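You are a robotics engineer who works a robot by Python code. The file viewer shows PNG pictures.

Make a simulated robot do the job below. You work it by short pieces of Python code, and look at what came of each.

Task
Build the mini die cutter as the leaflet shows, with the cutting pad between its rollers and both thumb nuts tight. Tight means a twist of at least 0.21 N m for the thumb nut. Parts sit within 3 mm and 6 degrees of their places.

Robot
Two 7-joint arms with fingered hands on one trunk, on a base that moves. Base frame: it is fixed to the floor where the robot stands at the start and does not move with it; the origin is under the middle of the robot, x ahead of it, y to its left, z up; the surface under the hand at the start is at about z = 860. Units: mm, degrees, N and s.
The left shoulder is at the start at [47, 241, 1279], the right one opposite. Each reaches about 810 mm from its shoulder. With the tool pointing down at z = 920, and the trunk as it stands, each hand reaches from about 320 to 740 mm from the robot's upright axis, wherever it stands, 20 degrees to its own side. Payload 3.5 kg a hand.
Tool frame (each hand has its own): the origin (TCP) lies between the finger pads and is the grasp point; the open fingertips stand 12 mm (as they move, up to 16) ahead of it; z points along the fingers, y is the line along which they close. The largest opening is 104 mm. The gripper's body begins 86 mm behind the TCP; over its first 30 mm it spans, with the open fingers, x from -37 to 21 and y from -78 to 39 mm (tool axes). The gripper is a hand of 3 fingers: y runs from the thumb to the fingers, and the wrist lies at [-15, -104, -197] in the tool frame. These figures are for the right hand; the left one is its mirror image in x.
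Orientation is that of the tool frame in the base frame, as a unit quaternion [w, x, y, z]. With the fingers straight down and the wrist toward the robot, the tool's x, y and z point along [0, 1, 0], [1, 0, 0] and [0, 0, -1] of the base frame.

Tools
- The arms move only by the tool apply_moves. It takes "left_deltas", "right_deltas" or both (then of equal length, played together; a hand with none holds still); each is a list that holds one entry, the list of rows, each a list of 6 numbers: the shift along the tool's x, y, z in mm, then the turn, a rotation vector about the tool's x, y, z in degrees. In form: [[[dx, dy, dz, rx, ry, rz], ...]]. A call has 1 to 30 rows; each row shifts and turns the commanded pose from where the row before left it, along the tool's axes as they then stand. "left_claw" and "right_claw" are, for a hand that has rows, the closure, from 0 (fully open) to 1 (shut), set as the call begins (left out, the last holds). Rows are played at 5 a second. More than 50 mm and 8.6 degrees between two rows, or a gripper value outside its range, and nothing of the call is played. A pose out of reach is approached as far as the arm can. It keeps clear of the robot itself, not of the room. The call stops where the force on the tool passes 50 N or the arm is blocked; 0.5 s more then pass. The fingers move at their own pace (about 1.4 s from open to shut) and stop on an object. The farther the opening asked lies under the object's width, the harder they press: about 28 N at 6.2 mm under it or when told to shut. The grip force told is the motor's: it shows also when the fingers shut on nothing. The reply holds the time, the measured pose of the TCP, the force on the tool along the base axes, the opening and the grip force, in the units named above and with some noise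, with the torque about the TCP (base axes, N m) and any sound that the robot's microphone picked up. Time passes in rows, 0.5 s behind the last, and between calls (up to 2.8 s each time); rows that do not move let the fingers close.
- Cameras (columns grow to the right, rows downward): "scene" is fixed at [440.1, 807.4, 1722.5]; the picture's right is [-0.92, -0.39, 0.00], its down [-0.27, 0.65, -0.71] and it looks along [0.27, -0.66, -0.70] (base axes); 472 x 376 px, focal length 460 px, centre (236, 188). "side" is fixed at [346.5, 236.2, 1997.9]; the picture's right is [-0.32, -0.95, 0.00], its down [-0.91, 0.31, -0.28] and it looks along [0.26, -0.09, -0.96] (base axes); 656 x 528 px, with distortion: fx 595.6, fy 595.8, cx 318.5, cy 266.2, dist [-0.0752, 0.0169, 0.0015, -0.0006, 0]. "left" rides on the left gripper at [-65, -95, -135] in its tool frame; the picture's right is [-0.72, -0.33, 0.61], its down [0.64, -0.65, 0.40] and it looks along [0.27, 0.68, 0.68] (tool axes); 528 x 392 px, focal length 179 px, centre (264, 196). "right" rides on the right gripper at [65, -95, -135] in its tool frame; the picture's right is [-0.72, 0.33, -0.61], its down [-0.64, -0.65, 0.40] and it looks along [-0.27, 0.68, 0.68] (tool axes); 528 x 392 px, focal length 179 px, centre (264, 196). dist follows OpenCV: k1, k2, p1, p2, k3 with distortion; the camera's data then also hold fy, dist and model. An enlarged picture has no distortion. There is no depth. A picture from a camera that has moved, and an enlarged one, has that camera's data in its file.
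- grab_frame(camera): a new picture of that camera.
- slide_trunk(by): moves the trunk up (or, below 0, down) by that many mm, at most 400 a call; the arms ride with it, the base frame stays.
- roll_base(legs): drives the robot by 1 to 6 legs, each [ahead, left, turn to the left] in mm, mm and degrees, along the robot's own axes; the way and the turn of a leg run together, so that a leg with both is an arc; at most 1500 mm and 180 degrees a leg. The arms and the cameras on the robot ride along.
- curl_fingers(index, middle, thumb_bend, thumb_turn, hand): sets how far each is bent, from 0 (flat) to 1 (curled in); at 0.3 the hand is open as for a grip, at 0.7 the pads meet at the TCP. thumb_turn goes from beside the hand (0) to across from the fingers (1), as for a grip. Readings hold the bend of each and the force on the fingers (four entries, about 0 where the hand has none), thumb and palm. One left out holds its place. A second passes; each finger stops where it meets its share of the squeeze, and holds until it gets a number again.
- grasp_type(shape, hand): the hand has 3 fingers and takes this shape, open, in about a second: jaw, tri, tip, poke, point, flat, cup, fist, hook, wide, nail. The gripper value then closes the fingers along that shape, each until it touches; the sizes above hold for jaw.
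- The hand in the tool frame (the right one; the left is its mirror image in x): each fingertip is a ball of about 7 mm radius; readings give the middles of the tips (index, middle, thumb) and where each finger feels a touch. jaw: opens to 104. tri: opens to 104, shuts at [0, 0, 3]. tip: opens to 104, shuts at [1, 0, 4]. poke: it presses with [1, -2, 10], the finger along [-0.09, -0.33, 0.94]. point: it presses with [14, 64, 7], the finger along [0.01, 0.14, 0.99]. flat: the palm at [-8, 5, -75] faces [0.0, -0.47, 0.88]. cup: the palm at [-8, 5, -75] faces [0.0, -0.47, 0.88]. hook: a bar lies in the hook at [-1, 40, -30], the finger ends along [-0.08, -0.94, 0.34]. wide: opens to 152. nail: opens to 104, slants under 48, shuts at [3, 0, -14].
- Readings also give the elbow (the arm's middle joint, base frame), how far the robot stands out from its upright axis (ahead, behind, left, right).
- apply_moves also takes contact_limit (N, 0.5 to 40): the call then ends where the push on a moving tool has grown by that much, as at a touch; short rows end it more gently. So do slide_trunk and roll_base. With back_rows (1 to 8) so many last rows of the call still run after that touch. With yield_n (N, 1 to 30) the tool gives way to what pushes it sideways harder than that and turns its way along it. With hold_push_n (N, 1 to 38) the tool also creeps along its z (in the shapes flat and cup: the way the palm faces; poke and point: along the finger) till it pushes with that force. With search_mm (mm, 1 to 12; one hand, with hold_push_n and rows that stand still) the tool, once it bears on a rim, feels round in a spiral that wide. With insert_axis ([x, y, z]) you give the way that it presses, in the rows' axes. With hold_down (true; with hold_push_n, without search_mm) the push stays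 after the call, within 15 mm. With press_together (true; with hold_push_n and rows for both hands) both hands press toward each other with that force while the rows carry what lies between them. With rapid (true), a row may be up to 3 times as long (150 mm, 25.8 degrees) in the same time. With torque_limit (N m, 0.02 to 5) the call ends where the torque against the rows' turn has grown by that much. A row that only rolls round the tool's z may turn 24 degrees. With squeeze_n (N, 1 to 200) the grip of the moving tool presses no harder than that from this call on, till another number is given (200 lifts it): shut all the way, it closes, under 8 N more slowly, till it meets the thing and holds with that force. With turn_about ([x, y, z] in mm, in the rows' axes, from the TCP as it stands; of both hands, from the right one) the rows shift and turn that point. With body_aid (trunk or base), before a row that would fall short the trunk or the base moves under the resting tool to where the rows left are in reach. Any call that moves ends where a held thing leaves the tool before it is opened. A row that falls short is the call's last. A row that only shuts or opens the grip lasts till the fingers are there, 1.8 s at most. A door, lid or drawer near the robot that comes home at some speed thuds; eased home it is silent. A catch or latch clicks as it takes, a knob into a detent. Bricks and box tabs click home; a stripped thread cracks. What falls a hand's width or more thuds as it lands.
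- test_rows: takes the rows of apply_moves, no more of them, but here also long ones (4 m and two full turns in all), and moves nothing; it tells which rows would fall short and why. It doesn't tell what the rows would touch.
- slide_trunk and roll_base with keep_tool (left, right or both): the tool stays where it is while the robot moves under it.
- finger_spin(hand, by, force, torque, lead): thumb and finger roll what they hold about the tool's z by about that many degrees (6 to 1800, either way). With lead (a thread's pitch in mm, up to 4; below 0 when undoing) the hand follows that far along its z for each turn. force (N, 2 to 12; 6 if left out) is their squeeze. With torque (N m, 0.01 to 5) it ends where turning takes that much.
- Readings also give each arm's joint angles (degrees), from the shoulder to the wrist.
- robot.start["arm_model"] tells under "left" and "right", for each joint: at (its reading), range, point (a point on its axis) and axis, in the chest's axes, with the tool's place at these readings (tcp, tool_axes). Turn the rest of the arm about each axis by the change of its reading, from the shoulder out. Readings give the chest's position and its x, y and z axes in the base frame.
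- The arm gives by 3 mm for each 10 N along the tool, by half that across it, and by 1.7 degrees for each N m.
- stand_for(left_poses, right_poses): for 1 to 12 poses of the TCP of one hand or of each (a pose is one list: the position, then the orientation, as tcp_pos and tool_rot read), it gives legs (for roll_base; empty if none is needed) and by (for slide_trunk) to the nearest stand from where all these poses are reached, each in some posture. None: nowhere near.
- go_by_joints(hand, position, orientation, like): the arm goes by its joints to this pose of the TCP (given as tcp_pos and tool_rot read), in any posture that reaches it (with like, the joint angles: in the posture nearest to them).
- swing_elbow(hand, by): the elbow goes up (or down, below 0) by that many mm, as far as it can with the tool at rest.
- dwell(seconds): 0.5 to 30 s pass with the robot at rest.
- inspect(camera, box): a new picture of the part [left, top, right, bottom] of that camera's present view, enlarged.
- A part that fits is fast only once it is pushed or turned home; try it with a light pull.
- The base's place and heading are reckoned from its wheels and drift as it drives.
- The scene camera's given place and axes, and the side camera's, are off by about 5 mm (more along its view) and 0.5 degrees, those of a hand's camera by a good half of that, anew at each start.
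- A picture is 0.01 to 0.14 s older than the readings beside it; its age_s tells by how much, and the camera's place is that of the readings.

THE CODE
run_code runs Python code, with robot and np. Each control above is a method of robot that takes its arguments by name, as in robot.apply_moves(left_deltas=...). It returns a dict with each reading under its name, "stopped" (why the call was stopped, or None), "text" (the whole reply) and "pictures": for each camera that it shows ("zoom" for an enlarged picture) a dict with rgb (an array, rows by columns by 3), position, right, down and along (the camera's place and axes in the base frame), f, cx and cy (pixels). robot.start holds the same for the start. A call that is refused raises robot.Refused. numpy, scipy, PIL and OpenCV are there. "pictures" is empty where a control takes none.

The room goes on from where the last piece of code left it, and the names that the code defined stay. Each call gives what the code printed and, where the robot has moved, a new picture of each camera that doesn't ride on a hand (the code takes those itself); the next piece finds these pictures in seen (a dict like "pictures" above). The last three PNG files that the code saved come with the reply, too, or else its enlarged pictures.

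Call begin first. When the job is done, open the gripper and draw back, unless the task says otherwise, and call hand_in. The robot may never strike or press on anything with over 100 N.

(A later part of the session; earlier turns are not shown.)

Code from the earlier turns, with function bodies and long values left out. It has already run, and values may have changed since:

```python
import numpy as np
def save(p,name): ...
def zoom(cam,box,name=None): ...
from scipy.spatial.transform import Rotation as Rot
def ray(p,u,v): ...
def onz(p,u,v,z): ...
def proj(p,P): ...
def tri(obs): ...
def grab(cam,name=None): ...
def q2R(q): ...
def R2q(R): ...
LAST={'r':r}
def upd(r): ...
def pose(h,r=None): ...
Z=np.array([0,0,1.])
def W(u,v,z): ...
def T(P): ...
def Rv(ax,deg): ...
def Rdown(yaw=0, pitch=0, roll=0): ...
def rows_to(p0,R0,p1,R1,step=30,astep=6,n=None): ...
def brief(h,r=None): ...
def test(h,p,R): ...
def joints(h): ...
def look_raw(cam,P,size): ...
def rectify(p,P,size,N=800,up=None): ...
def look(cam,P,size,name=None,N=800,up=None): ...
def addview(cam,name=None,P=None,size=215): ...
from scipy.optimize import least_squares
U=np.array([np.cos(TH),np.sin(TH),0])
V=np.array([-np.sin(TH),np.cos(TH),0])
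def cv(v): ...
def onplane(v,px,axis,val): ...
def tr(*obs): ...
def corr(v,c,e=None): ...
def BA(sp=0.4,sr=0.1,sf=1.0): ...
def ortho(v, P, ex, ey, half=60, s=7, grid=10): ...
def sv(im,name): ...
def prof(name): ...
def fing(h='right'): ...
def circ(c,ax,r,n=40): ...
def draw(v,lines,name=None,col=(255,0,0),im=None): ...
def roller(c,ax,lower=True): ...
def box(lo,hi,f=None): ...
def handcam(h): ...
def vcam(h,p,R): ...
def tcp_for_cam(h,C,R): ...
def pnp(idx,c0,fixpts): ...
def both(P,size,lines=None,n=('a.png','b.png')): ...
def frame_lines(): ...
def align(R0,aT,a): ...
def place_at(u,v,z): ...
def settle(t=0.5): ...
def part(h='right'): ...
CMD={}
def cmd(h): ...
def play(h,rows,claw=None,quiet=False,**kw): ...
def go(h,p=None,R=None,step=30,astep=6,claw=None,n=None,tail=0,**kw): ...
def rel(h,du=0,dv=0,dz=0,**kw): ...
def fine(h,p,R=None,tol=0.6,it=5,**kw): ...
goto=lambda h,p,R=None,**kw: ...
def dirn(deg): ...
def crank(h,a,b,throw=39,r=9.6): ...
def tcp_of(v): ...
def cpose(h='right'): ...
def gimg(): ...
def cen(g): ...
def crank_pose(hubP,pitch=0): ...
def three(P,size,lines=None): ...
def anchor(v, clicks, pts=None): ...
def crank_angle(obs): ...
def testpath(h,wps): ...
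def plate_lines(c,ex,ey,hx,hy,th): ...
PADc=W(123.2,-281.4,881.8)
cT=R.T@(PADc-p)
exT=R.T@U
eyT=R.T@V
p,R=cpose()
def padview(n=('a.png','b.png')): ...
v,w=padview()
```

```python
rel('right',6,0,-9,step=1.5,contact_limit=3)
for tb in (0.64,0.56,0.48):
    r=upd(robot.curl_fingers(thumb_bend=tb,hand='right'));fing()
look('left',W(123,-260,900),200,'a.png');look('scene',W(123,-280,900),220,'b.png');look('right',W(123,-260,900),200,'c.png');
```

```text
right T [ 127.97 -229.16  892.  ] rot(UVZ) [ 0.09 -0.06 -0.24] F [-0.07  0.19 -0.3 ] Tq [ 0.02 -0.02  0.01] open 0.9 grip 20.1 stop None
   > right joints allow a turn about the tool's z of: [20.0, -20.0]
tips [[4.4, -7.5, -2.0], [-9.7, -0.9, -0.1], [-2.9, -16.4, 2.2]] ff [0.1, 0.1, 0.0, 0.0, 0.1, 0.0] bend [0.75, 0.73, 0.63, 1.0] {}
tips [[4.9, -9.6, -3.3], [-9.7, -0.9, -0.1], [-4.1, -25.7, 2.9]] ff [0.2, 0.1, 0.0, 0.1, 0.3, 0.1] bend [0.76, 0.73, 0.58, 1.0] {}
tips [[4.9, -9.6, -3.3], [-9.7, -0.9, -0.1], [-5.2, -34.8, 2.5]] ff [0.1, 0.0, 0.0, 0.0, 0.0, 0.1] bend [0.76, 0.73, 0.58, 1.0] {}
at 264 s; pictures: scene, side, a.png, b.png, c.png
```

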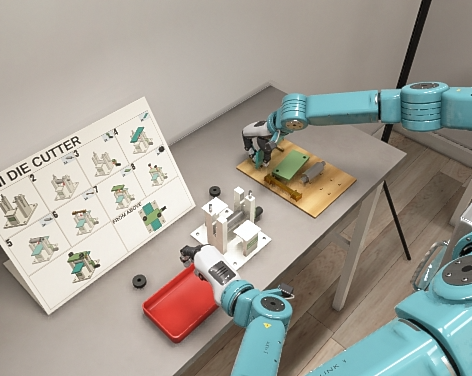

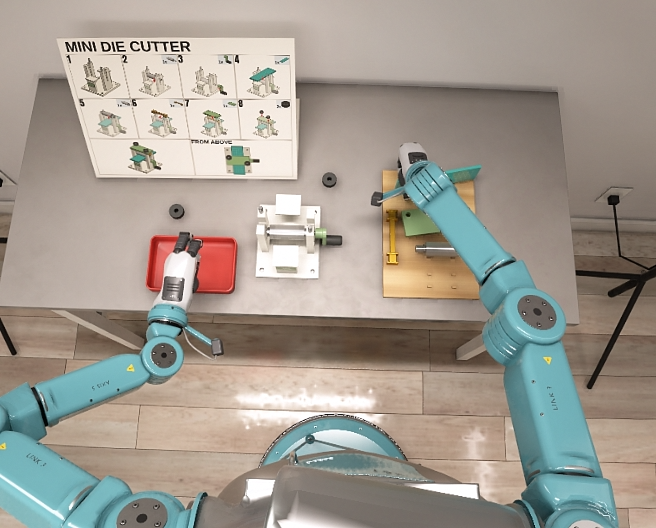

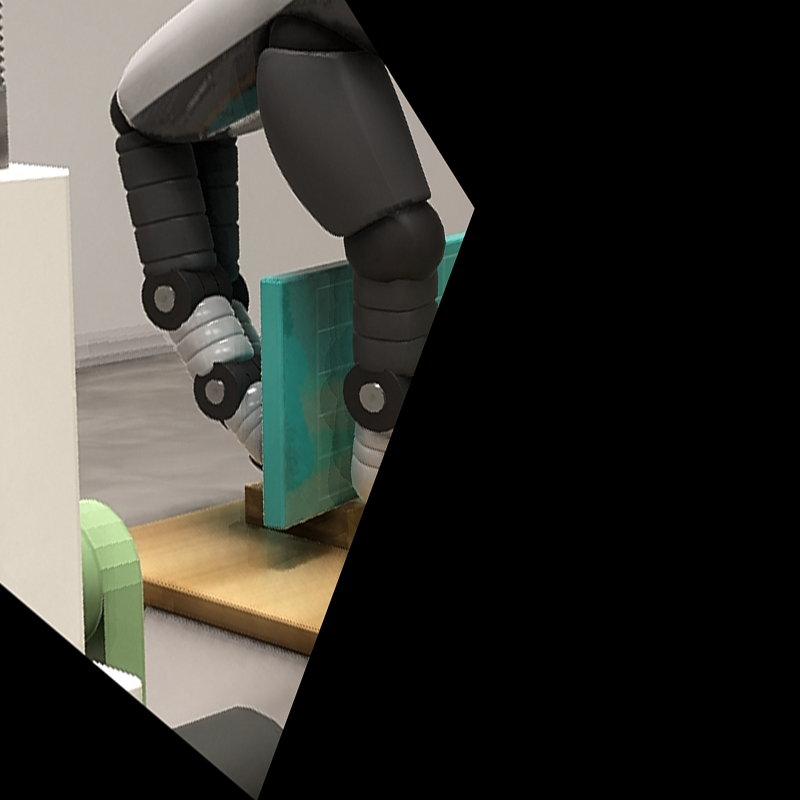

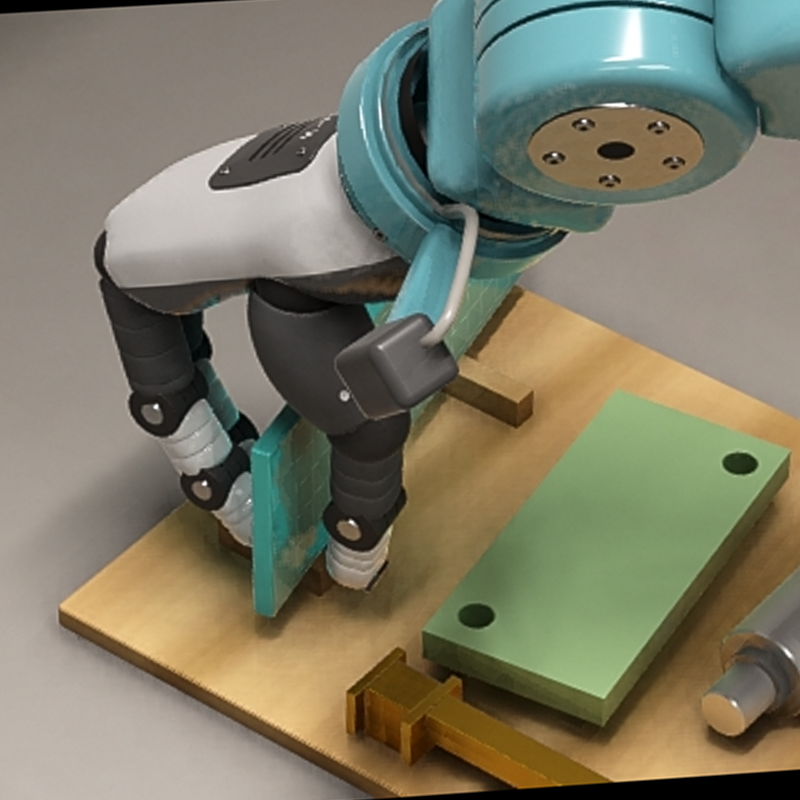

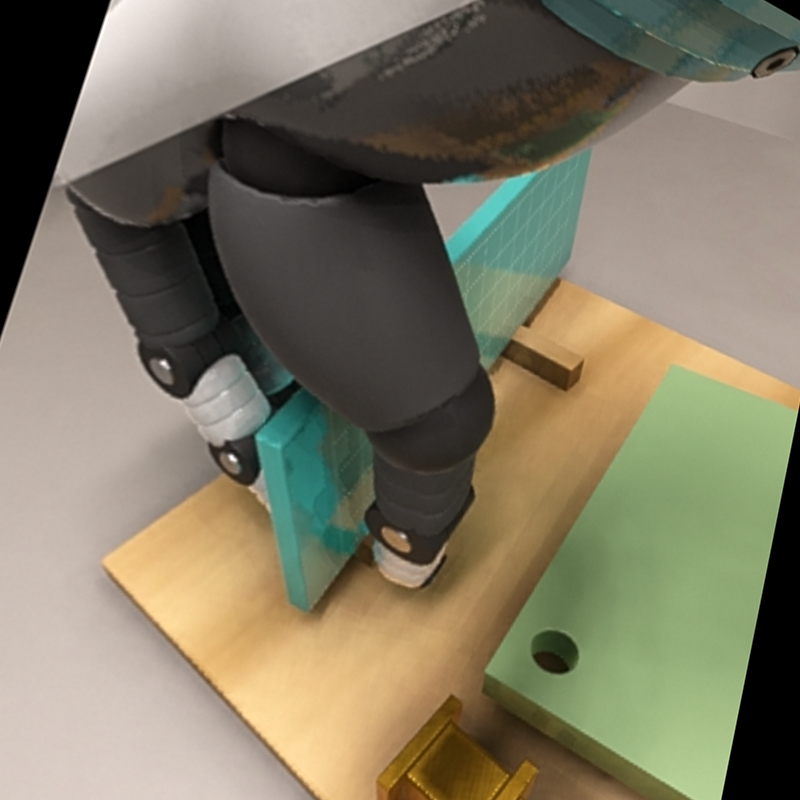

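```python
CMD.clear()
play('right',[[0]*6]*5,claw=0.28,squeeze_n=200);fing()
rel('right',-8,0,15,step=5,contact_limit=3);rel('right',0,0,60,step=10,contact_limit=3)
goto('right',W(60,-380,1010),Rdown(10));settle()
Pp=W(123,-281,900)
vr=look('right',Pp,220,'a.png');vc=look('scene',Pp,220,'b.png');vs=look('side',Pp,220,'c.png')
```

```text
right T [ 127.94 -229.38  892.1 ] rot(UVZ) [ 0.    0.   -0.24] F [ 0.12 -0.6   0.4 ] Tq [-0.02 -0.01  0.02] open 76.2 grip 0.1 stop None
   > right joints allow a turn about the tool's z of: [20.0, -20.0]
tips [[5.6, 44.6, 3.1], [-10.5, 43.9, 4.3], [-0.4, -45.6, 3.3]] ff [0.0, 0.0, 0.1, 0.1, 0.0, 0.0] bend [0.41, 0.41, 0.41, 0.99] {}
right T [ 119.9 -228.5  908.5] rot(UVZ) [ 0.03 -0.16 -0.24] F [-0.24  0.34  0.6 ] Tq [ 0.02 -0.    0.04] open 76.2 grip 0.2 stop None
   > right joints allow a turn about the tool's z of: [30.0, -30.0]
right T [ 121.17 -230.15  967.9 ] rot(UVZ) [ 0.09 -0.06 -0.24] F [-0.9  -0.45  0.2 ] Tq [-0.01  0.01  0.01] open 76.2 grip 0.1 stop None
   > right joints allow a turn about the tool's z of: [40.0, -40.0]
right T [  59.38 -379.2  1010.8 ] rot(UVZ) [ 0.   0.  10.4] F [-0.22  0.02  0.1 ] Tq [-0.03  0.02 -0.01] open 76.2 grip 0.1 stop None
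   > right joints allow a turn about the tool's z of: [110.0, -70.0]
at 273 s; pictures: scene, side, a.png, b.png, c.png
```

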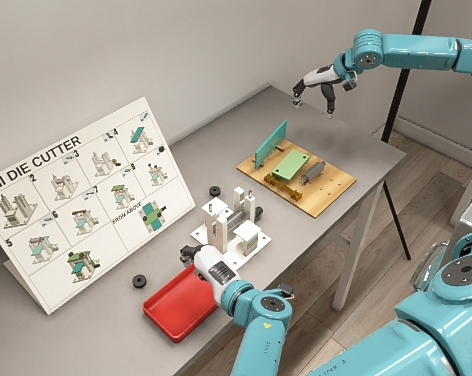

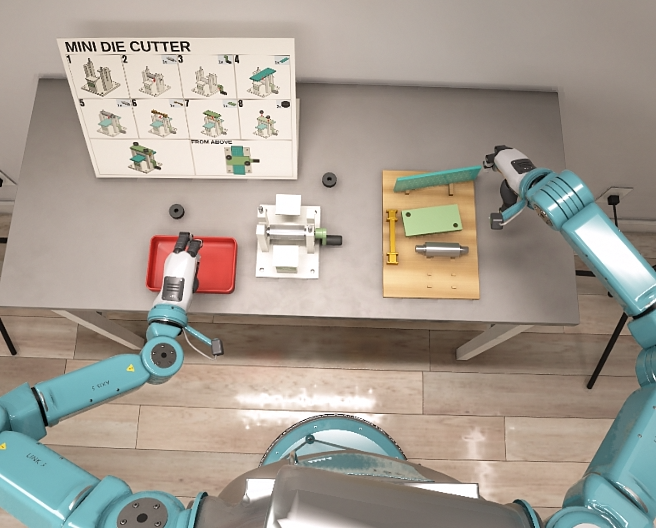

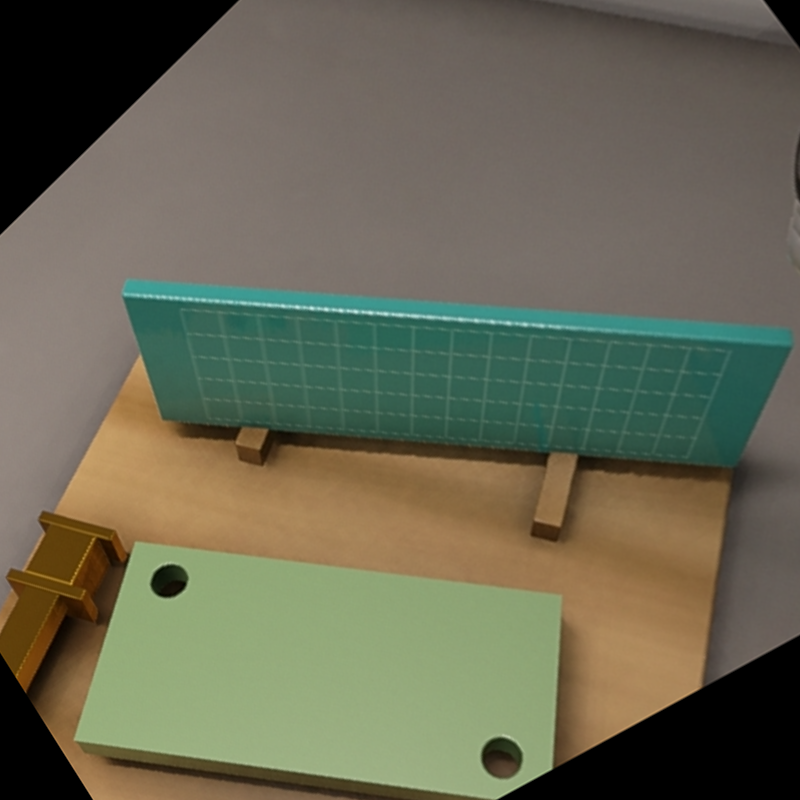

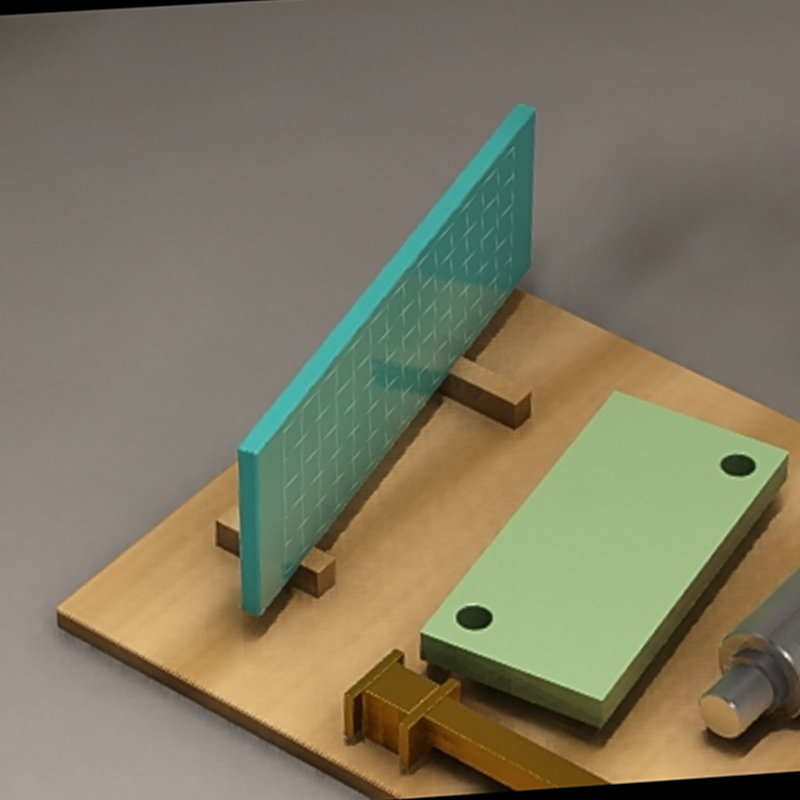

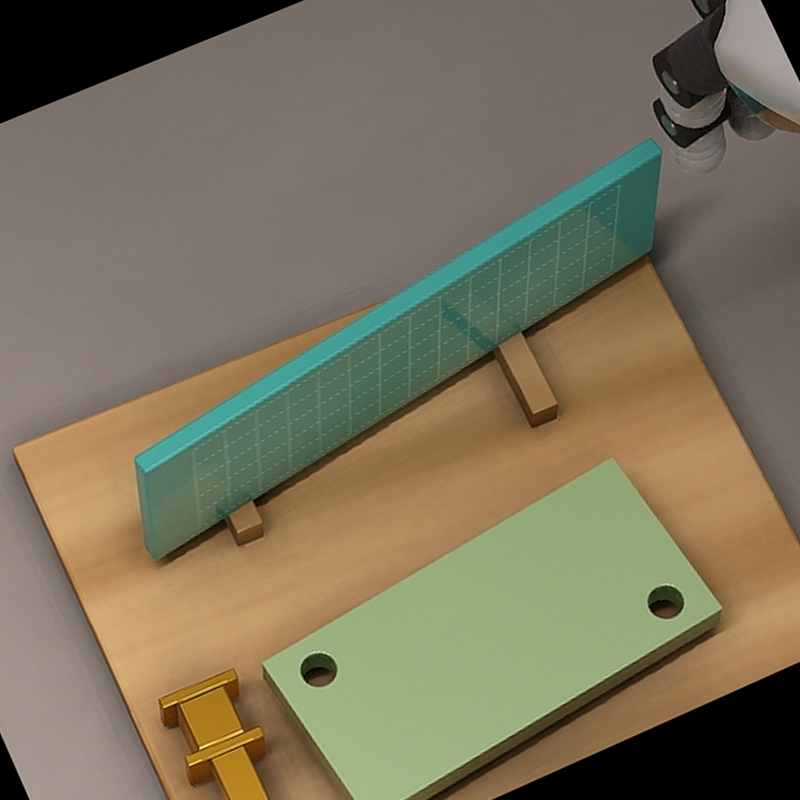

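```python
TL=tr((vr,(123,293)),(vc,(258,453)),(vs,(145,473)));TR=tr((vr,(792,344)),(vc,(536,111)),(vs,(661,151)))
BL=tr((vr,(162,420)),(vc,(259,616)),(vs,(159,559)));BR=tr((vr,(735,466)),(vs,(652,250)))
print(TL,TR,BL,BR,sep='\n')
print('thick',tr((vr,(127,280)),(vc,(239,447)),(vs,(135,457))))
print('riser R near',tr((vr,(533,523)),(vc,(517,403)),(vs,(532,413))),tr((vr,(559,526)),(vc,(531,391)),(vs,(557,403))))
print('riser L near',tr((vr,(236,445)),(vc,(319,570)),(vs,(239,531))),tr((vr,(260,448)),(vc,(335,558)),(vs,(263,522))))
print('riser L far',onplane(vc,(216,520),'z',876), 'board',onplane(vs,(13,447),'z',866))
print('plate',tr((vr,(169,580)),(vc,(474,616)),(vs,(318,668))),tr((vr,(502,757)),(vc,(738,464)),(vs,(665,601))))
```

```text
(array([ 107.05, -209.46,  933.09]), [1.61, 1.26, 0.49])
(array([ 139.94, -374.85,  932.4 ]), [1.8, 1.57, 0.41])
(array([ 106.82, -209.95,  876.28]), [0.96, 0.6, 0.44])
(array([ 136.51, -373.84,  881.94]), [0.89, 0.89])
thick (array([ 112.18, -208.52,  932.88]), [1.07, 1.0, 0.08])
riser R near (array([ 105.93, -323.06,  875.45]), [0.53, 0.44, 0.72]) (array([ 106.58, -330.49,  875.05]), [0.96, 0.59, 0.49])
riser L near (array([ 105.64, -233.86,  875.92]), [0.52, 0.39, 0.32]) (array([ 106.1 , -240.99,  875.42]), [1.26, 0.75, 0.56])
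riser L far [ 139.49 -232.55  876.  ] board [ 158.76 -187.12  866.  ]
plate (array([  56.  , -236.09,  885.63]), [0.48, 0.32, 0.25]) (array([  36.8 , -330.35,  884.49]), [0.45, 0.16, 0.56])
at 273 s; pictures: none, as the robot has not moved
```

```python
Q=W(126.0,-291.6,923);Rg=Rdown(11.3)
testpath('right',[(Q+Z*40,Rg),(Q+Z*3.3,Rg),(W(149.3,-282,930),Rdown()),(W(149.3,-282,916),Rdown()),(W(112,-282,902.6),Rdown(0,-50)),(W(100,-282,897),Rdown(0,-25))])
go('right',Q+Z*45,Rg,claw=0.72,step=20,tail=1)
go('right',Q+Z*3.3,Rg,step=5,contact_limit=2.5,tail=1);fing()
play('right',[[0]*6]*6,claw=1.0,squeeze_n=5);fing()
play('right',[[0]*6]*3,claw=1.0,squeeze_n=12);fing();settle()
look('right',Q,200,'a.png');look('scene',Pp,220,'b.png');
```

```text
7 every row is in reach
right T [ 125.56 -293.36  967.9 ] rot(UVZ) [ 0.1   0.35 11.29] F [ 1.09 -0.33 -0.8 ] Tq [-0.01  0.01  0.04] open 30.3 grip 0.2 stop None
   > right joints allow a turn about the tool's z of: [60.0, -30.0]
right T [ 125.9  -291.73  926.9 ] rot(UVZ) [ 0.04  0.25 11.29] F [ 0.24 -0.34  0.  ] Tq [-0.01 -0.01  0.  ] open 30.3 grip 0.0 stop None
   > right joints allow a turn about the tool's z of: [50.0, -20.0]
tips [[6.9, 21.4, 3.6], [-10.6, 21.8, 4.2], [-0.7, -23.0, 2.3]] ff [0.0, 0.1, 0.1, 0.0, 0.0, 0.1] bend [0.59, 0.59, 0.58, 1.0] {}
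right T [ 125.79 -291.99  927.  ] rot(UVZ) [ 0.1   0.35 11.29] F [-0.49 -0.4   0.3 ] Tq [ 0.   -0.04  0.  ] open 2.3 grip 5.0 stop None
   > right joints allow a turn about the tool's z of: [50.0, -20.0]
tips [[5.6, 6.9, 4.2], [-12.6, 5.4, 3.5], [0.1, -11.0, 3.3]] ff [2.4, 2.6, 0.1, 0.0, 4.8, 0.0] bend [0.7, 0.7, 0.68, 1.0] {'right_touch': [[5.9, 3.2, 4.7], [-10.8, 0.9, 3.5], [0.3, -5.3, 3.0]]}
right T [ 126.01 -292.01  927.1 ] rot(UVZ) [ 0.04  0.25 11.29] F [-0.65 -0.25  0.8 ] Tq [-0.02 -0.02  0.  ] open 0.5 grip 12.4 stop None
   > right joints allow a turn about the tool's z of: [50.0, -20.0]
tips [[5.3, 7.1, 3.6], [-11.6, 5.0, 3.8], [1.1, -10.3, 2.9]] ff [6.1, 5.3, 0.0, 0.0, 11.5, 0.1] bend [0.7, 0.7, 0.69, 1.0] {'right_touch': [[6.2, 1.5, 3.0], [-10.4, 0.3, 4.1], [-0.3, -4.5, 3.4]]}
at 280 s; pictures: scene, side, a.png, b.png
```

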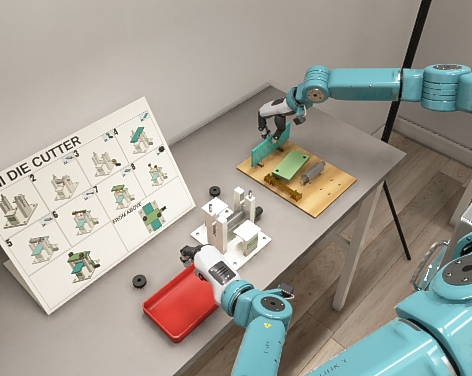

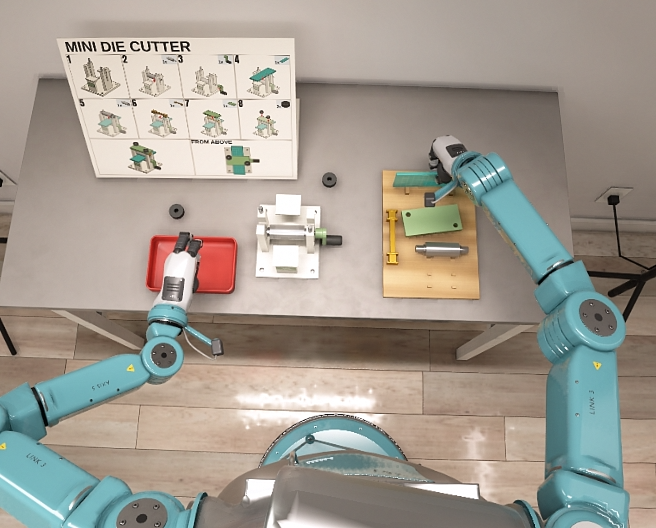

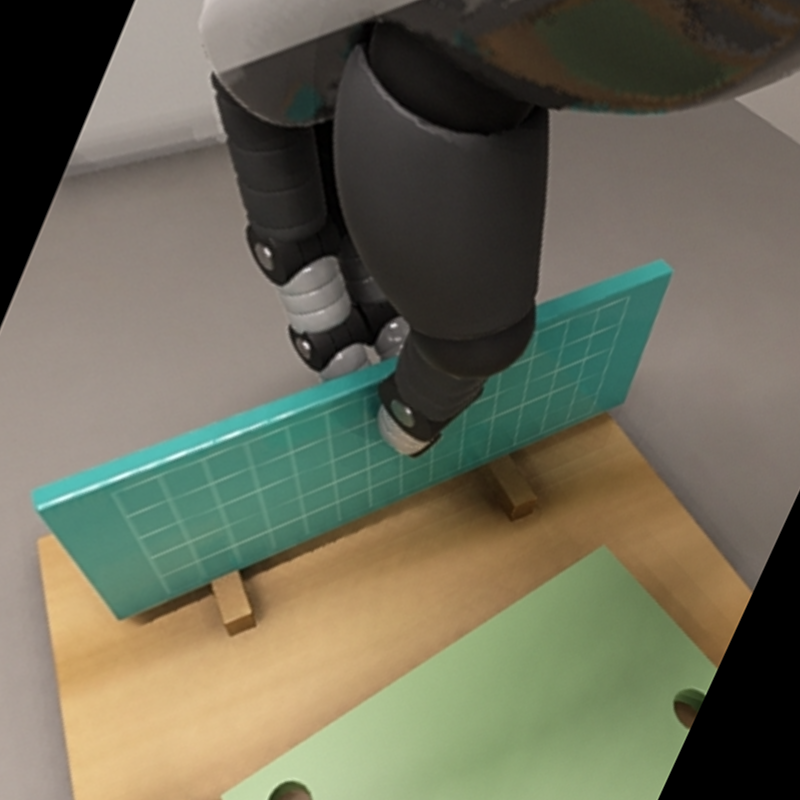

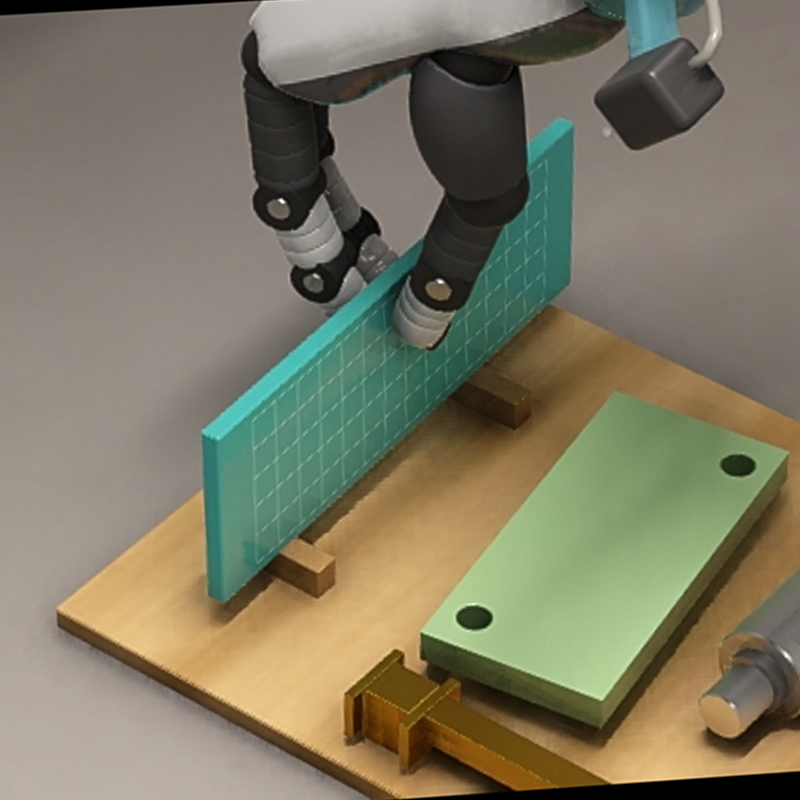

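```python
rel('right',0,0,4,step=2);settle();fing()
vr=look('right',Q,220,'a.png');vc=look('scene',Pp,220,'b.png');
```

```text
right T [ 127.8  -293.04  929.1 ] rot(UVZ) [ 0.04  0.25 11.29] F [ 0.15  0.16 -0.6 ] Tq [ 0.02 -0.02  0.01] open 0.2 grip 11.9 stop None
   > right joints allow a turn about the tool's z of: [60.0, -20.0]
tips [[5.3, 7.1, 3.6], [-12.1, 4.2, 3.6], [1.1, -10.3, 2.9]] ff [6.6, 5.1, 0.1, 0.1, 11.7, 0.0] bend [0.7, 0.71, 0.69, 1.0] {'right_touch': [[7.0, 2.1, 2.8], [-10.9, -1.9, 3.4], [-0.4, -5.0, 3.3]]}
at 282 s; pictures: scene, side, a.png, b.png
```

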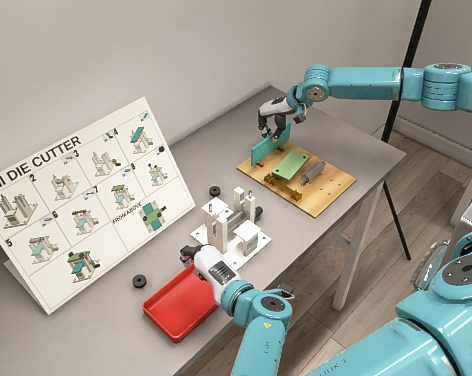

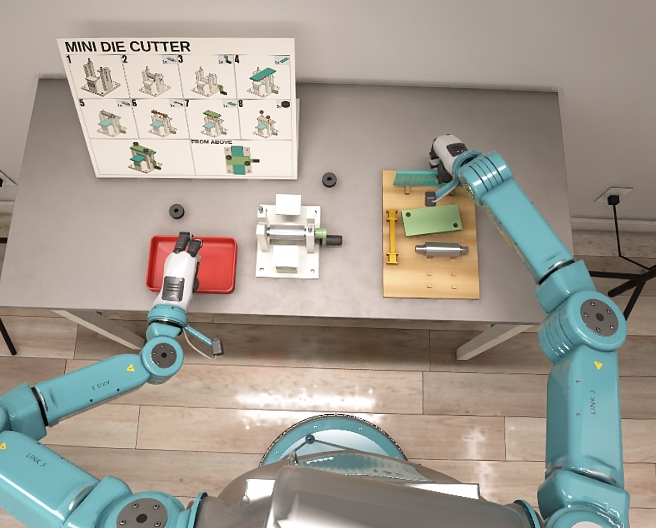

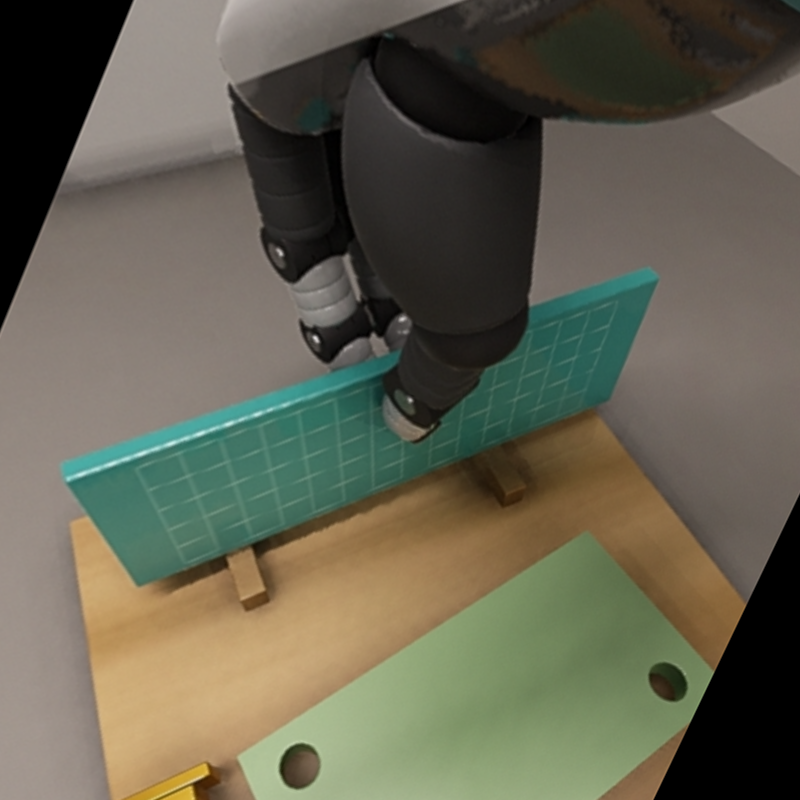

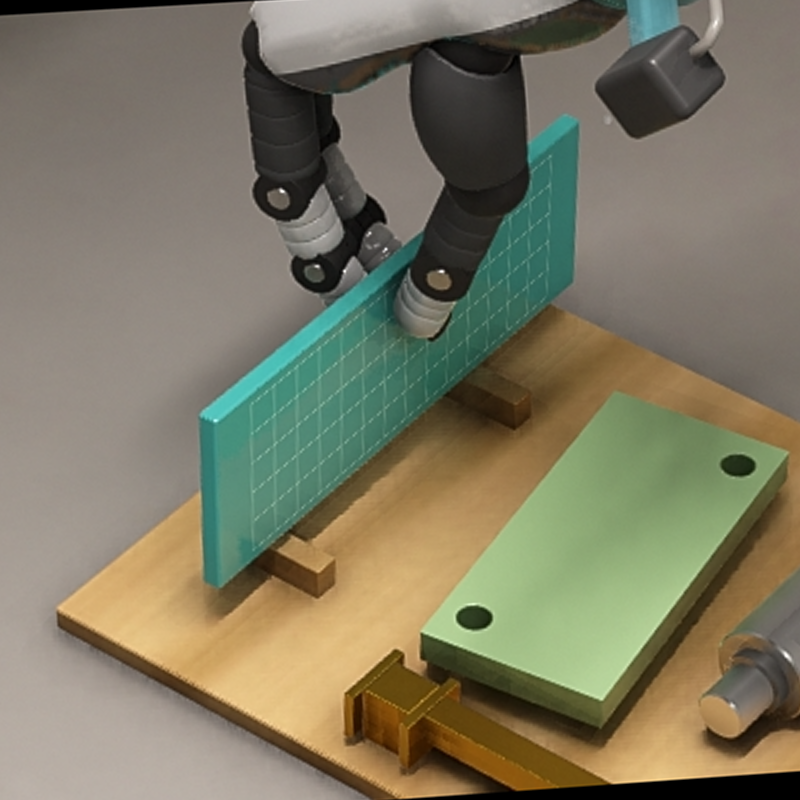

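```python
def fit_rigid(obs,R0,c0,sig=(3,3,3,3,3,3)):
    # obs: list of (view, model point, pixel); prior on shift (mm) and turn (deg)
    def res(x):
        R=Rot.from_rotvec(np.radians(x[3:])).as_matrix()@R0
        return np.concatenate([proj(cv(v),c0+x[:3]+R@np.array(m,float))-px for v,m,px in obs]+[1.5*x/np.array(sig)])
    s=least_squares(res,np.zeros(6));x=s.x
    R=Rot.from_rotvec(np.radians(x[3:])).as_matrix()@R0;e=Rot.from_matrix(R@R0.T).as_rotvec(degrees=True)
    print('fit centre',T(c0+x[:3]),'turn UVZ',np.array([e@U,e@V,e[2]]),'rms',round(float(np.sqrt(np.mean(s.fun[:-6]**2))),2))
    return c0+x[:3],R
UVZ=np.column_stack([U,V,Z])
obs=[(vr,(-2.8,84.2,28.6),(68,478)),(vr,(-2.8,-84.2,28.6),(659,276)),(vr,(-2.8,84.2,-28.6),(138,587)),(vr,(-2.8,-84.2,-28.6),(609,401)),
(vc,(-2.8,84.2,28.6),(214,421)),(vc,(-2.8,-84.2,28.6),(579,121)),(vc,(-2.8,84.2,-28.6),(218,589)),(vc,(-2.8,-84.2,-28.6),(573,286))]
c,Rp=fit_rigid(obs,UVZ,W(126,-292,908),(5,5,3,5,5,10))
p,R=cmd('right');cT=R.T@(c-p);RT_=R.T@Rp;print(cT)
def pad_pose(u,z,al,v=-282):
    # (u,z): the pad's centre; al: its lean toward the robot
    Rw=Rv(V,-al)@UVZ;R=Rw@RT_.T;return W(u,v,z)-R@cT,R
```

```text
fit centre [ 125.37 -291.89  907.54] turn UVZ [1.32 1.6  1.82] rms 3.89
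[ 0.39 -0.91 22.78]
at 282 s; pictures: none, as the robot has not moved
```

```python
go('right',*pad_pose(126,914,0,-288),step=3,quiet=True);go('right',*pad_pose(149.8,913,0),step=6,contact_limit=3)
go('right',*pad_pose(149.8,894.6,0),step=2,contact_limit=2);fing()
def lean(al):
    s,c_=np.sin(np.radians(al)),np.cos(np.radians(al))
    if al<=34: return 147-28.6*s+2.8*c_,866.3+28.6*c_+2.8*s
    return 140.3-16.8*s+2.8*c_,876+16.8*c_+2.8*s
for al in(8,16,25,34,42,48):
    r=go('right',*pad_pose(*lean(al),al),astep=3,contact_limit=4,quiet=True)
    if r['stopped']: break
settle();brief('right');fing()
vr=look('right',Q,220,'a.png');vc=look('scene',Pp,220,'b.png');look('left',W(123,-240,890),120,'c.png');
```

```text
right T [ 149.93 -282.32  935.1 ] rot(UVZ) [-1.58 -1.28  9.5 ] F [0.63 0.03 0.2 ] Tq [ 0.01 -0.01  0.03] open 1.7 grip 12.1 stop None
   > right joints allow a turn about the tool's z of: [40.0, -10.0]
right T [ 151.77 -281.83  916.1 ] rot(UVZ) [-1.55 -1.44  9.41] F [-0.3  -0.33 -0.6 ] Tq [0.01 0.03 0.03] open 1.7 grip 11.9 stop None
   > right joints allow a turn about the tool's z of: [30.0, 0.0]
tips [[5.7, 6.0, 3.4], [-10.0, 3.8, 3.9], [-0.8, -9.9, 2.5]] ff [5.4, 6.6, 0.1, 0.1, 12.0, 0.0] bend [0.7, 0.71, 0.68, 1.0] {'right_touch': [[7.1, 1.9, 3.6], [-8.0, -0.2, 4.1], [0.3, -5.1, 3.5]]}
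right T [ 112.91 -282.68  905.6 ] rot(UVZ) [ -5.21 -49.13   8.58] F [-0.1  -0.57 -1.1 ] Tq [-0.   -0.02  0.04] open 1.8 grip 11.7 stop None
tips [[6.4, 7.7, 2.2], [-9.4, 3.8, 3.4], [-0.8, -9.9, 2.5]] ff [5.7, 6.7, 0.0, 0.1, 12.1, 0.0] bend [0.7, 0.71, 0.68, 1.0] {'right_touch': [[5.5, 1.9, 3.8], [-8.9, -1.0, 3.2], [0.3, -4.4, 1.9]]}
at 293 s; pictures: scene, side, a.png, b.png, c.png
```

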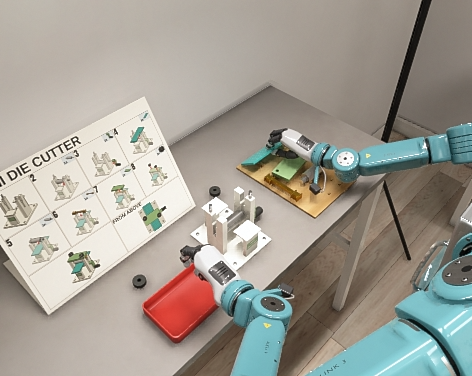

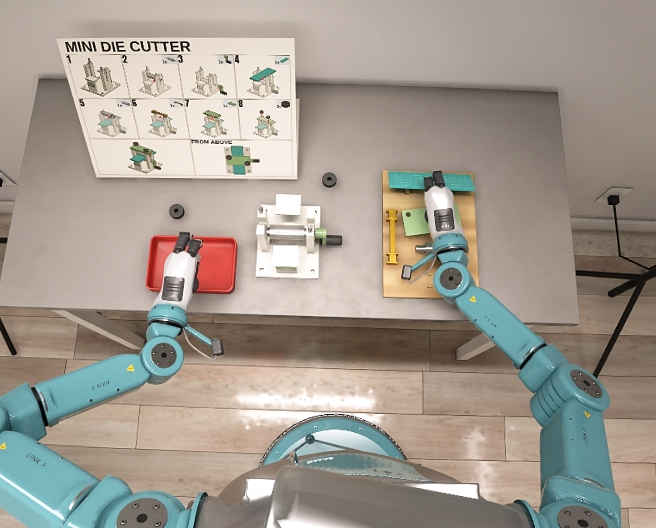

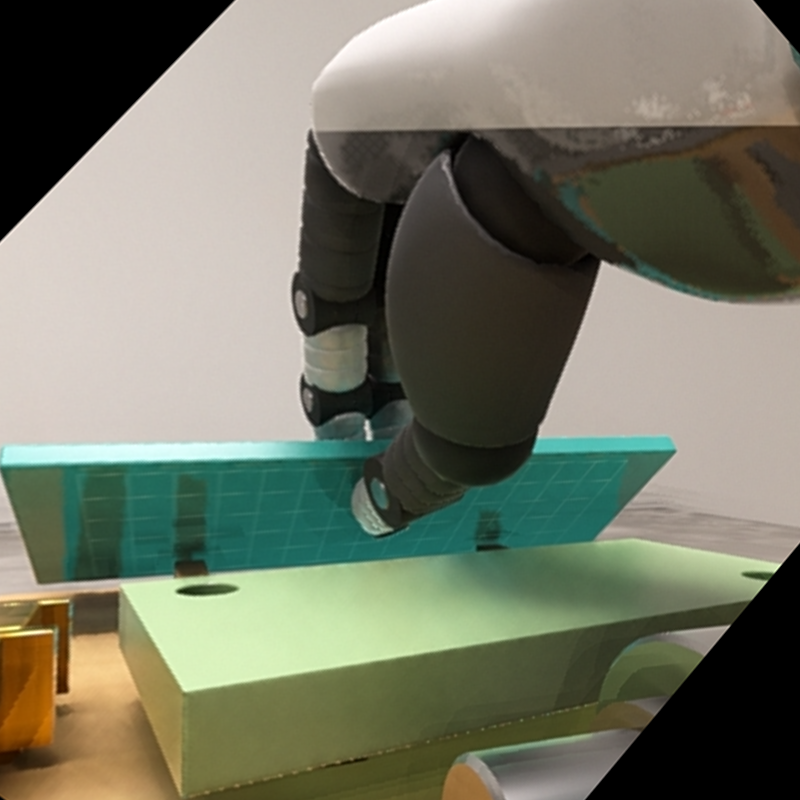

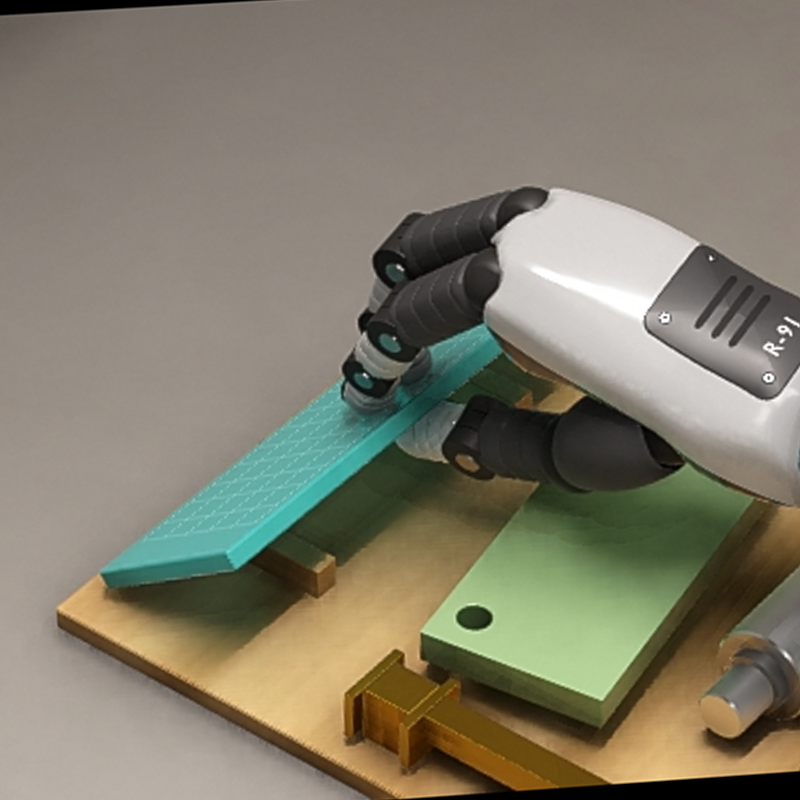

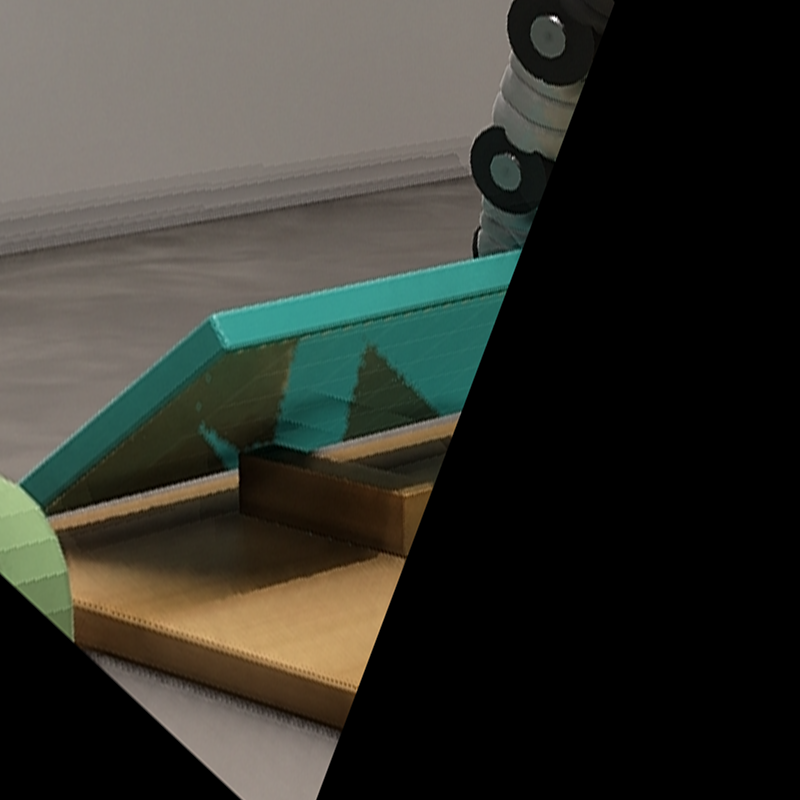

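```python
def by_thumb(u,z,pitch,tip):
    R=Rdown(3,pitch);return W(u,-282,z)-R@np.array(tip),R
play('right',[[0]*6]*2,claw=1.0,squeeze_n=3,quiet=True)
go('right',*by_thumb(108,894.5,-40,(-0.5,-10.3,2.7)),astep=3,contact_limit=3,quiet=True)
play('right',[[0]*6]*3,claw=0.84,squeeze_n=200);fing()
tip=LAST['r']['right_fingertips'][2]
go('right',*by_thumb(98,887.5,-25,tip),astep=3,step=2,contact_limit=3);fing()
vc=look('scene',Pp,220,'b.png');look('left',W(123,-240,890),120,'c.png');vr=look('right',Q,220,'a.png')
```

```text
right T [ 113.68 -280.78  903.3 ] rot(UVZ) [  1.04 -40.18   2.81] F [ 0.12  0.26 -0.3 ] Tq [0.02 0.01 0.01] open 16.5 grip 0.0 stop None
   > right joints allow a turn about the tool's z of: [130.0, -130.0]
tips [[5.7, 15.6, 4.1], [-11.3, 15.5, 4.8], [-0.8, -16.7, 2.6]] ff [0.0, 0.0, 0.1, 0.0, 0.0, 0.0] bend [0.64, 0.64, 0.64, 1.0] {}
right T [ 111.22 -281.08  896.3 ] rot(UVZ) [  0.75 -25.2    2.97] F [ 1.38 -0.54 -0.5 ] Tq [-0.    0.01  0.  ] open 16.5 grip 0.1 stop None
   > right joints allow a turn about the tool's z of: [90.0, -90.0]
tips [[5.7, 15.6, 4.1], [-11.3, 15.5, 4.8], [-0.8, -16.7, 2.6]] ff [0.0, 0.0, 0.0, 0.0, 0.1, 0.0] bend [0.64, 0.64, 0.64, 1.0] {}
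at 299 s; pictures: scene, side, b.png, c.png, a.png
```

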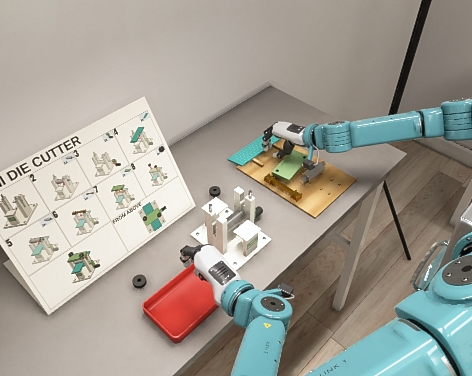

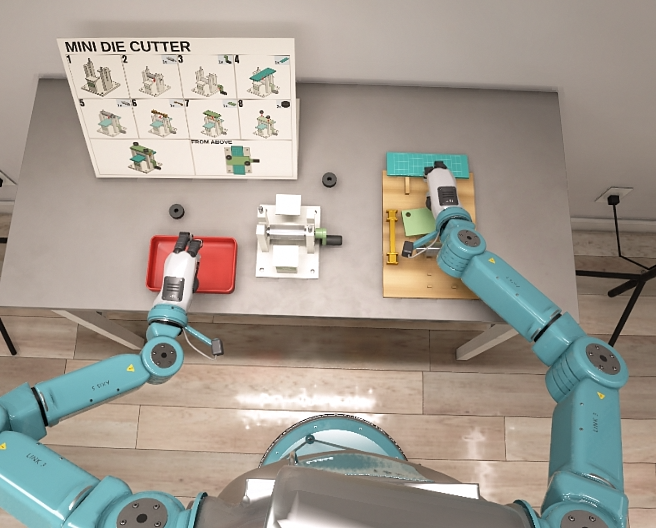

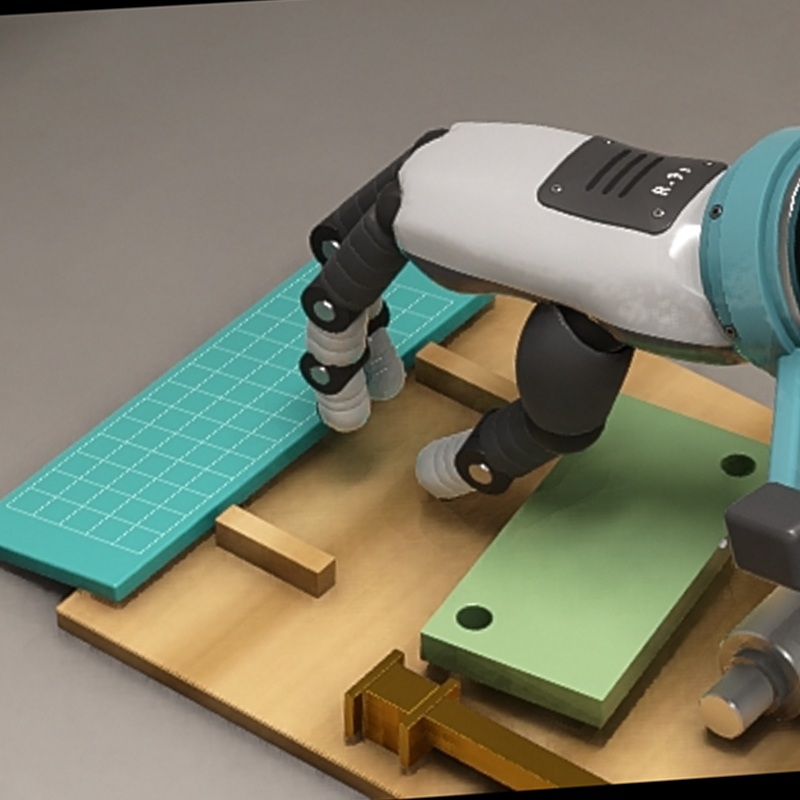

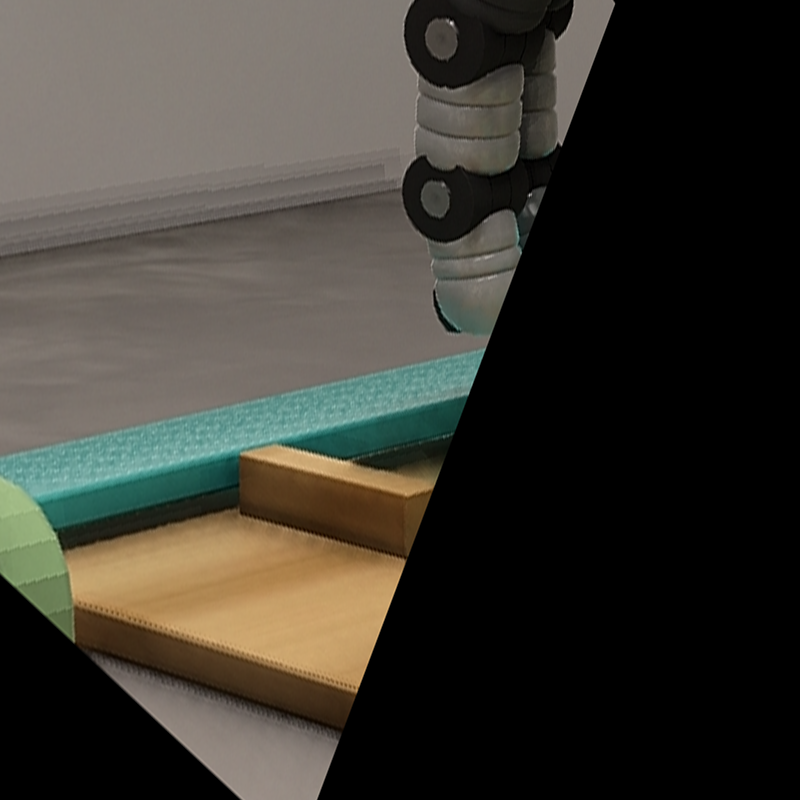

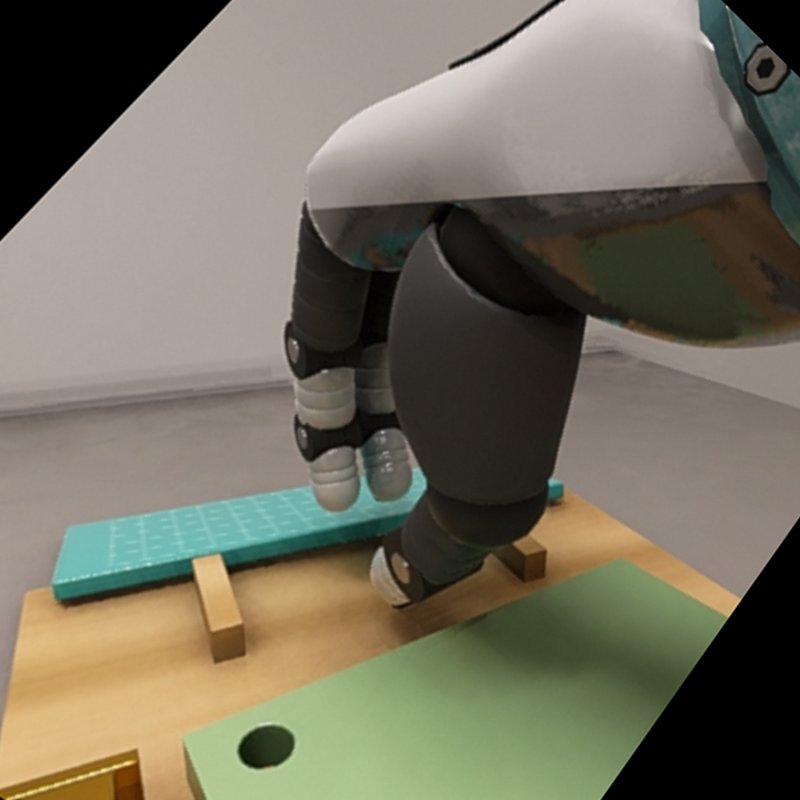

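```python
go('right',W(115,-282,960),Rdown(3,-10),step=12)
goto('right',W(110,-420,990),Rdown(10),claw=0.3);settle()
Pp=W(165,-277,870)
vr=look('right',Pp,220,'a.png');vc=look('scene',Pp,220,'b.png');vs=look('side',Pp,220,'c.png')
```

```text
right T [ 114.04 -281.71  960.8 ] rot(UVZ) [ 0.24 -9.78  3.14] F [-0.76  0.03  0.7 ] Tq [-0.02 -0.01  0.  ] open 16.5 grip 0.0 stop None
   > right joints allow a turn about the tool's z of: [70.0, -30.0]
right T [ 109.12 -419.9   990.3 ] rot(UVZ) [0.   0.   9.67] F [ 0.39 -0.17  0.3 ] Tq [ 0.02 -0.02 -0.01] open 71.9 grip 0.0 stop None
   > right joints allow a turn about the tool's z of: [80.0, -40.0]
at 302 s; pictures: scene, side, a.png, b.png, c.png
```

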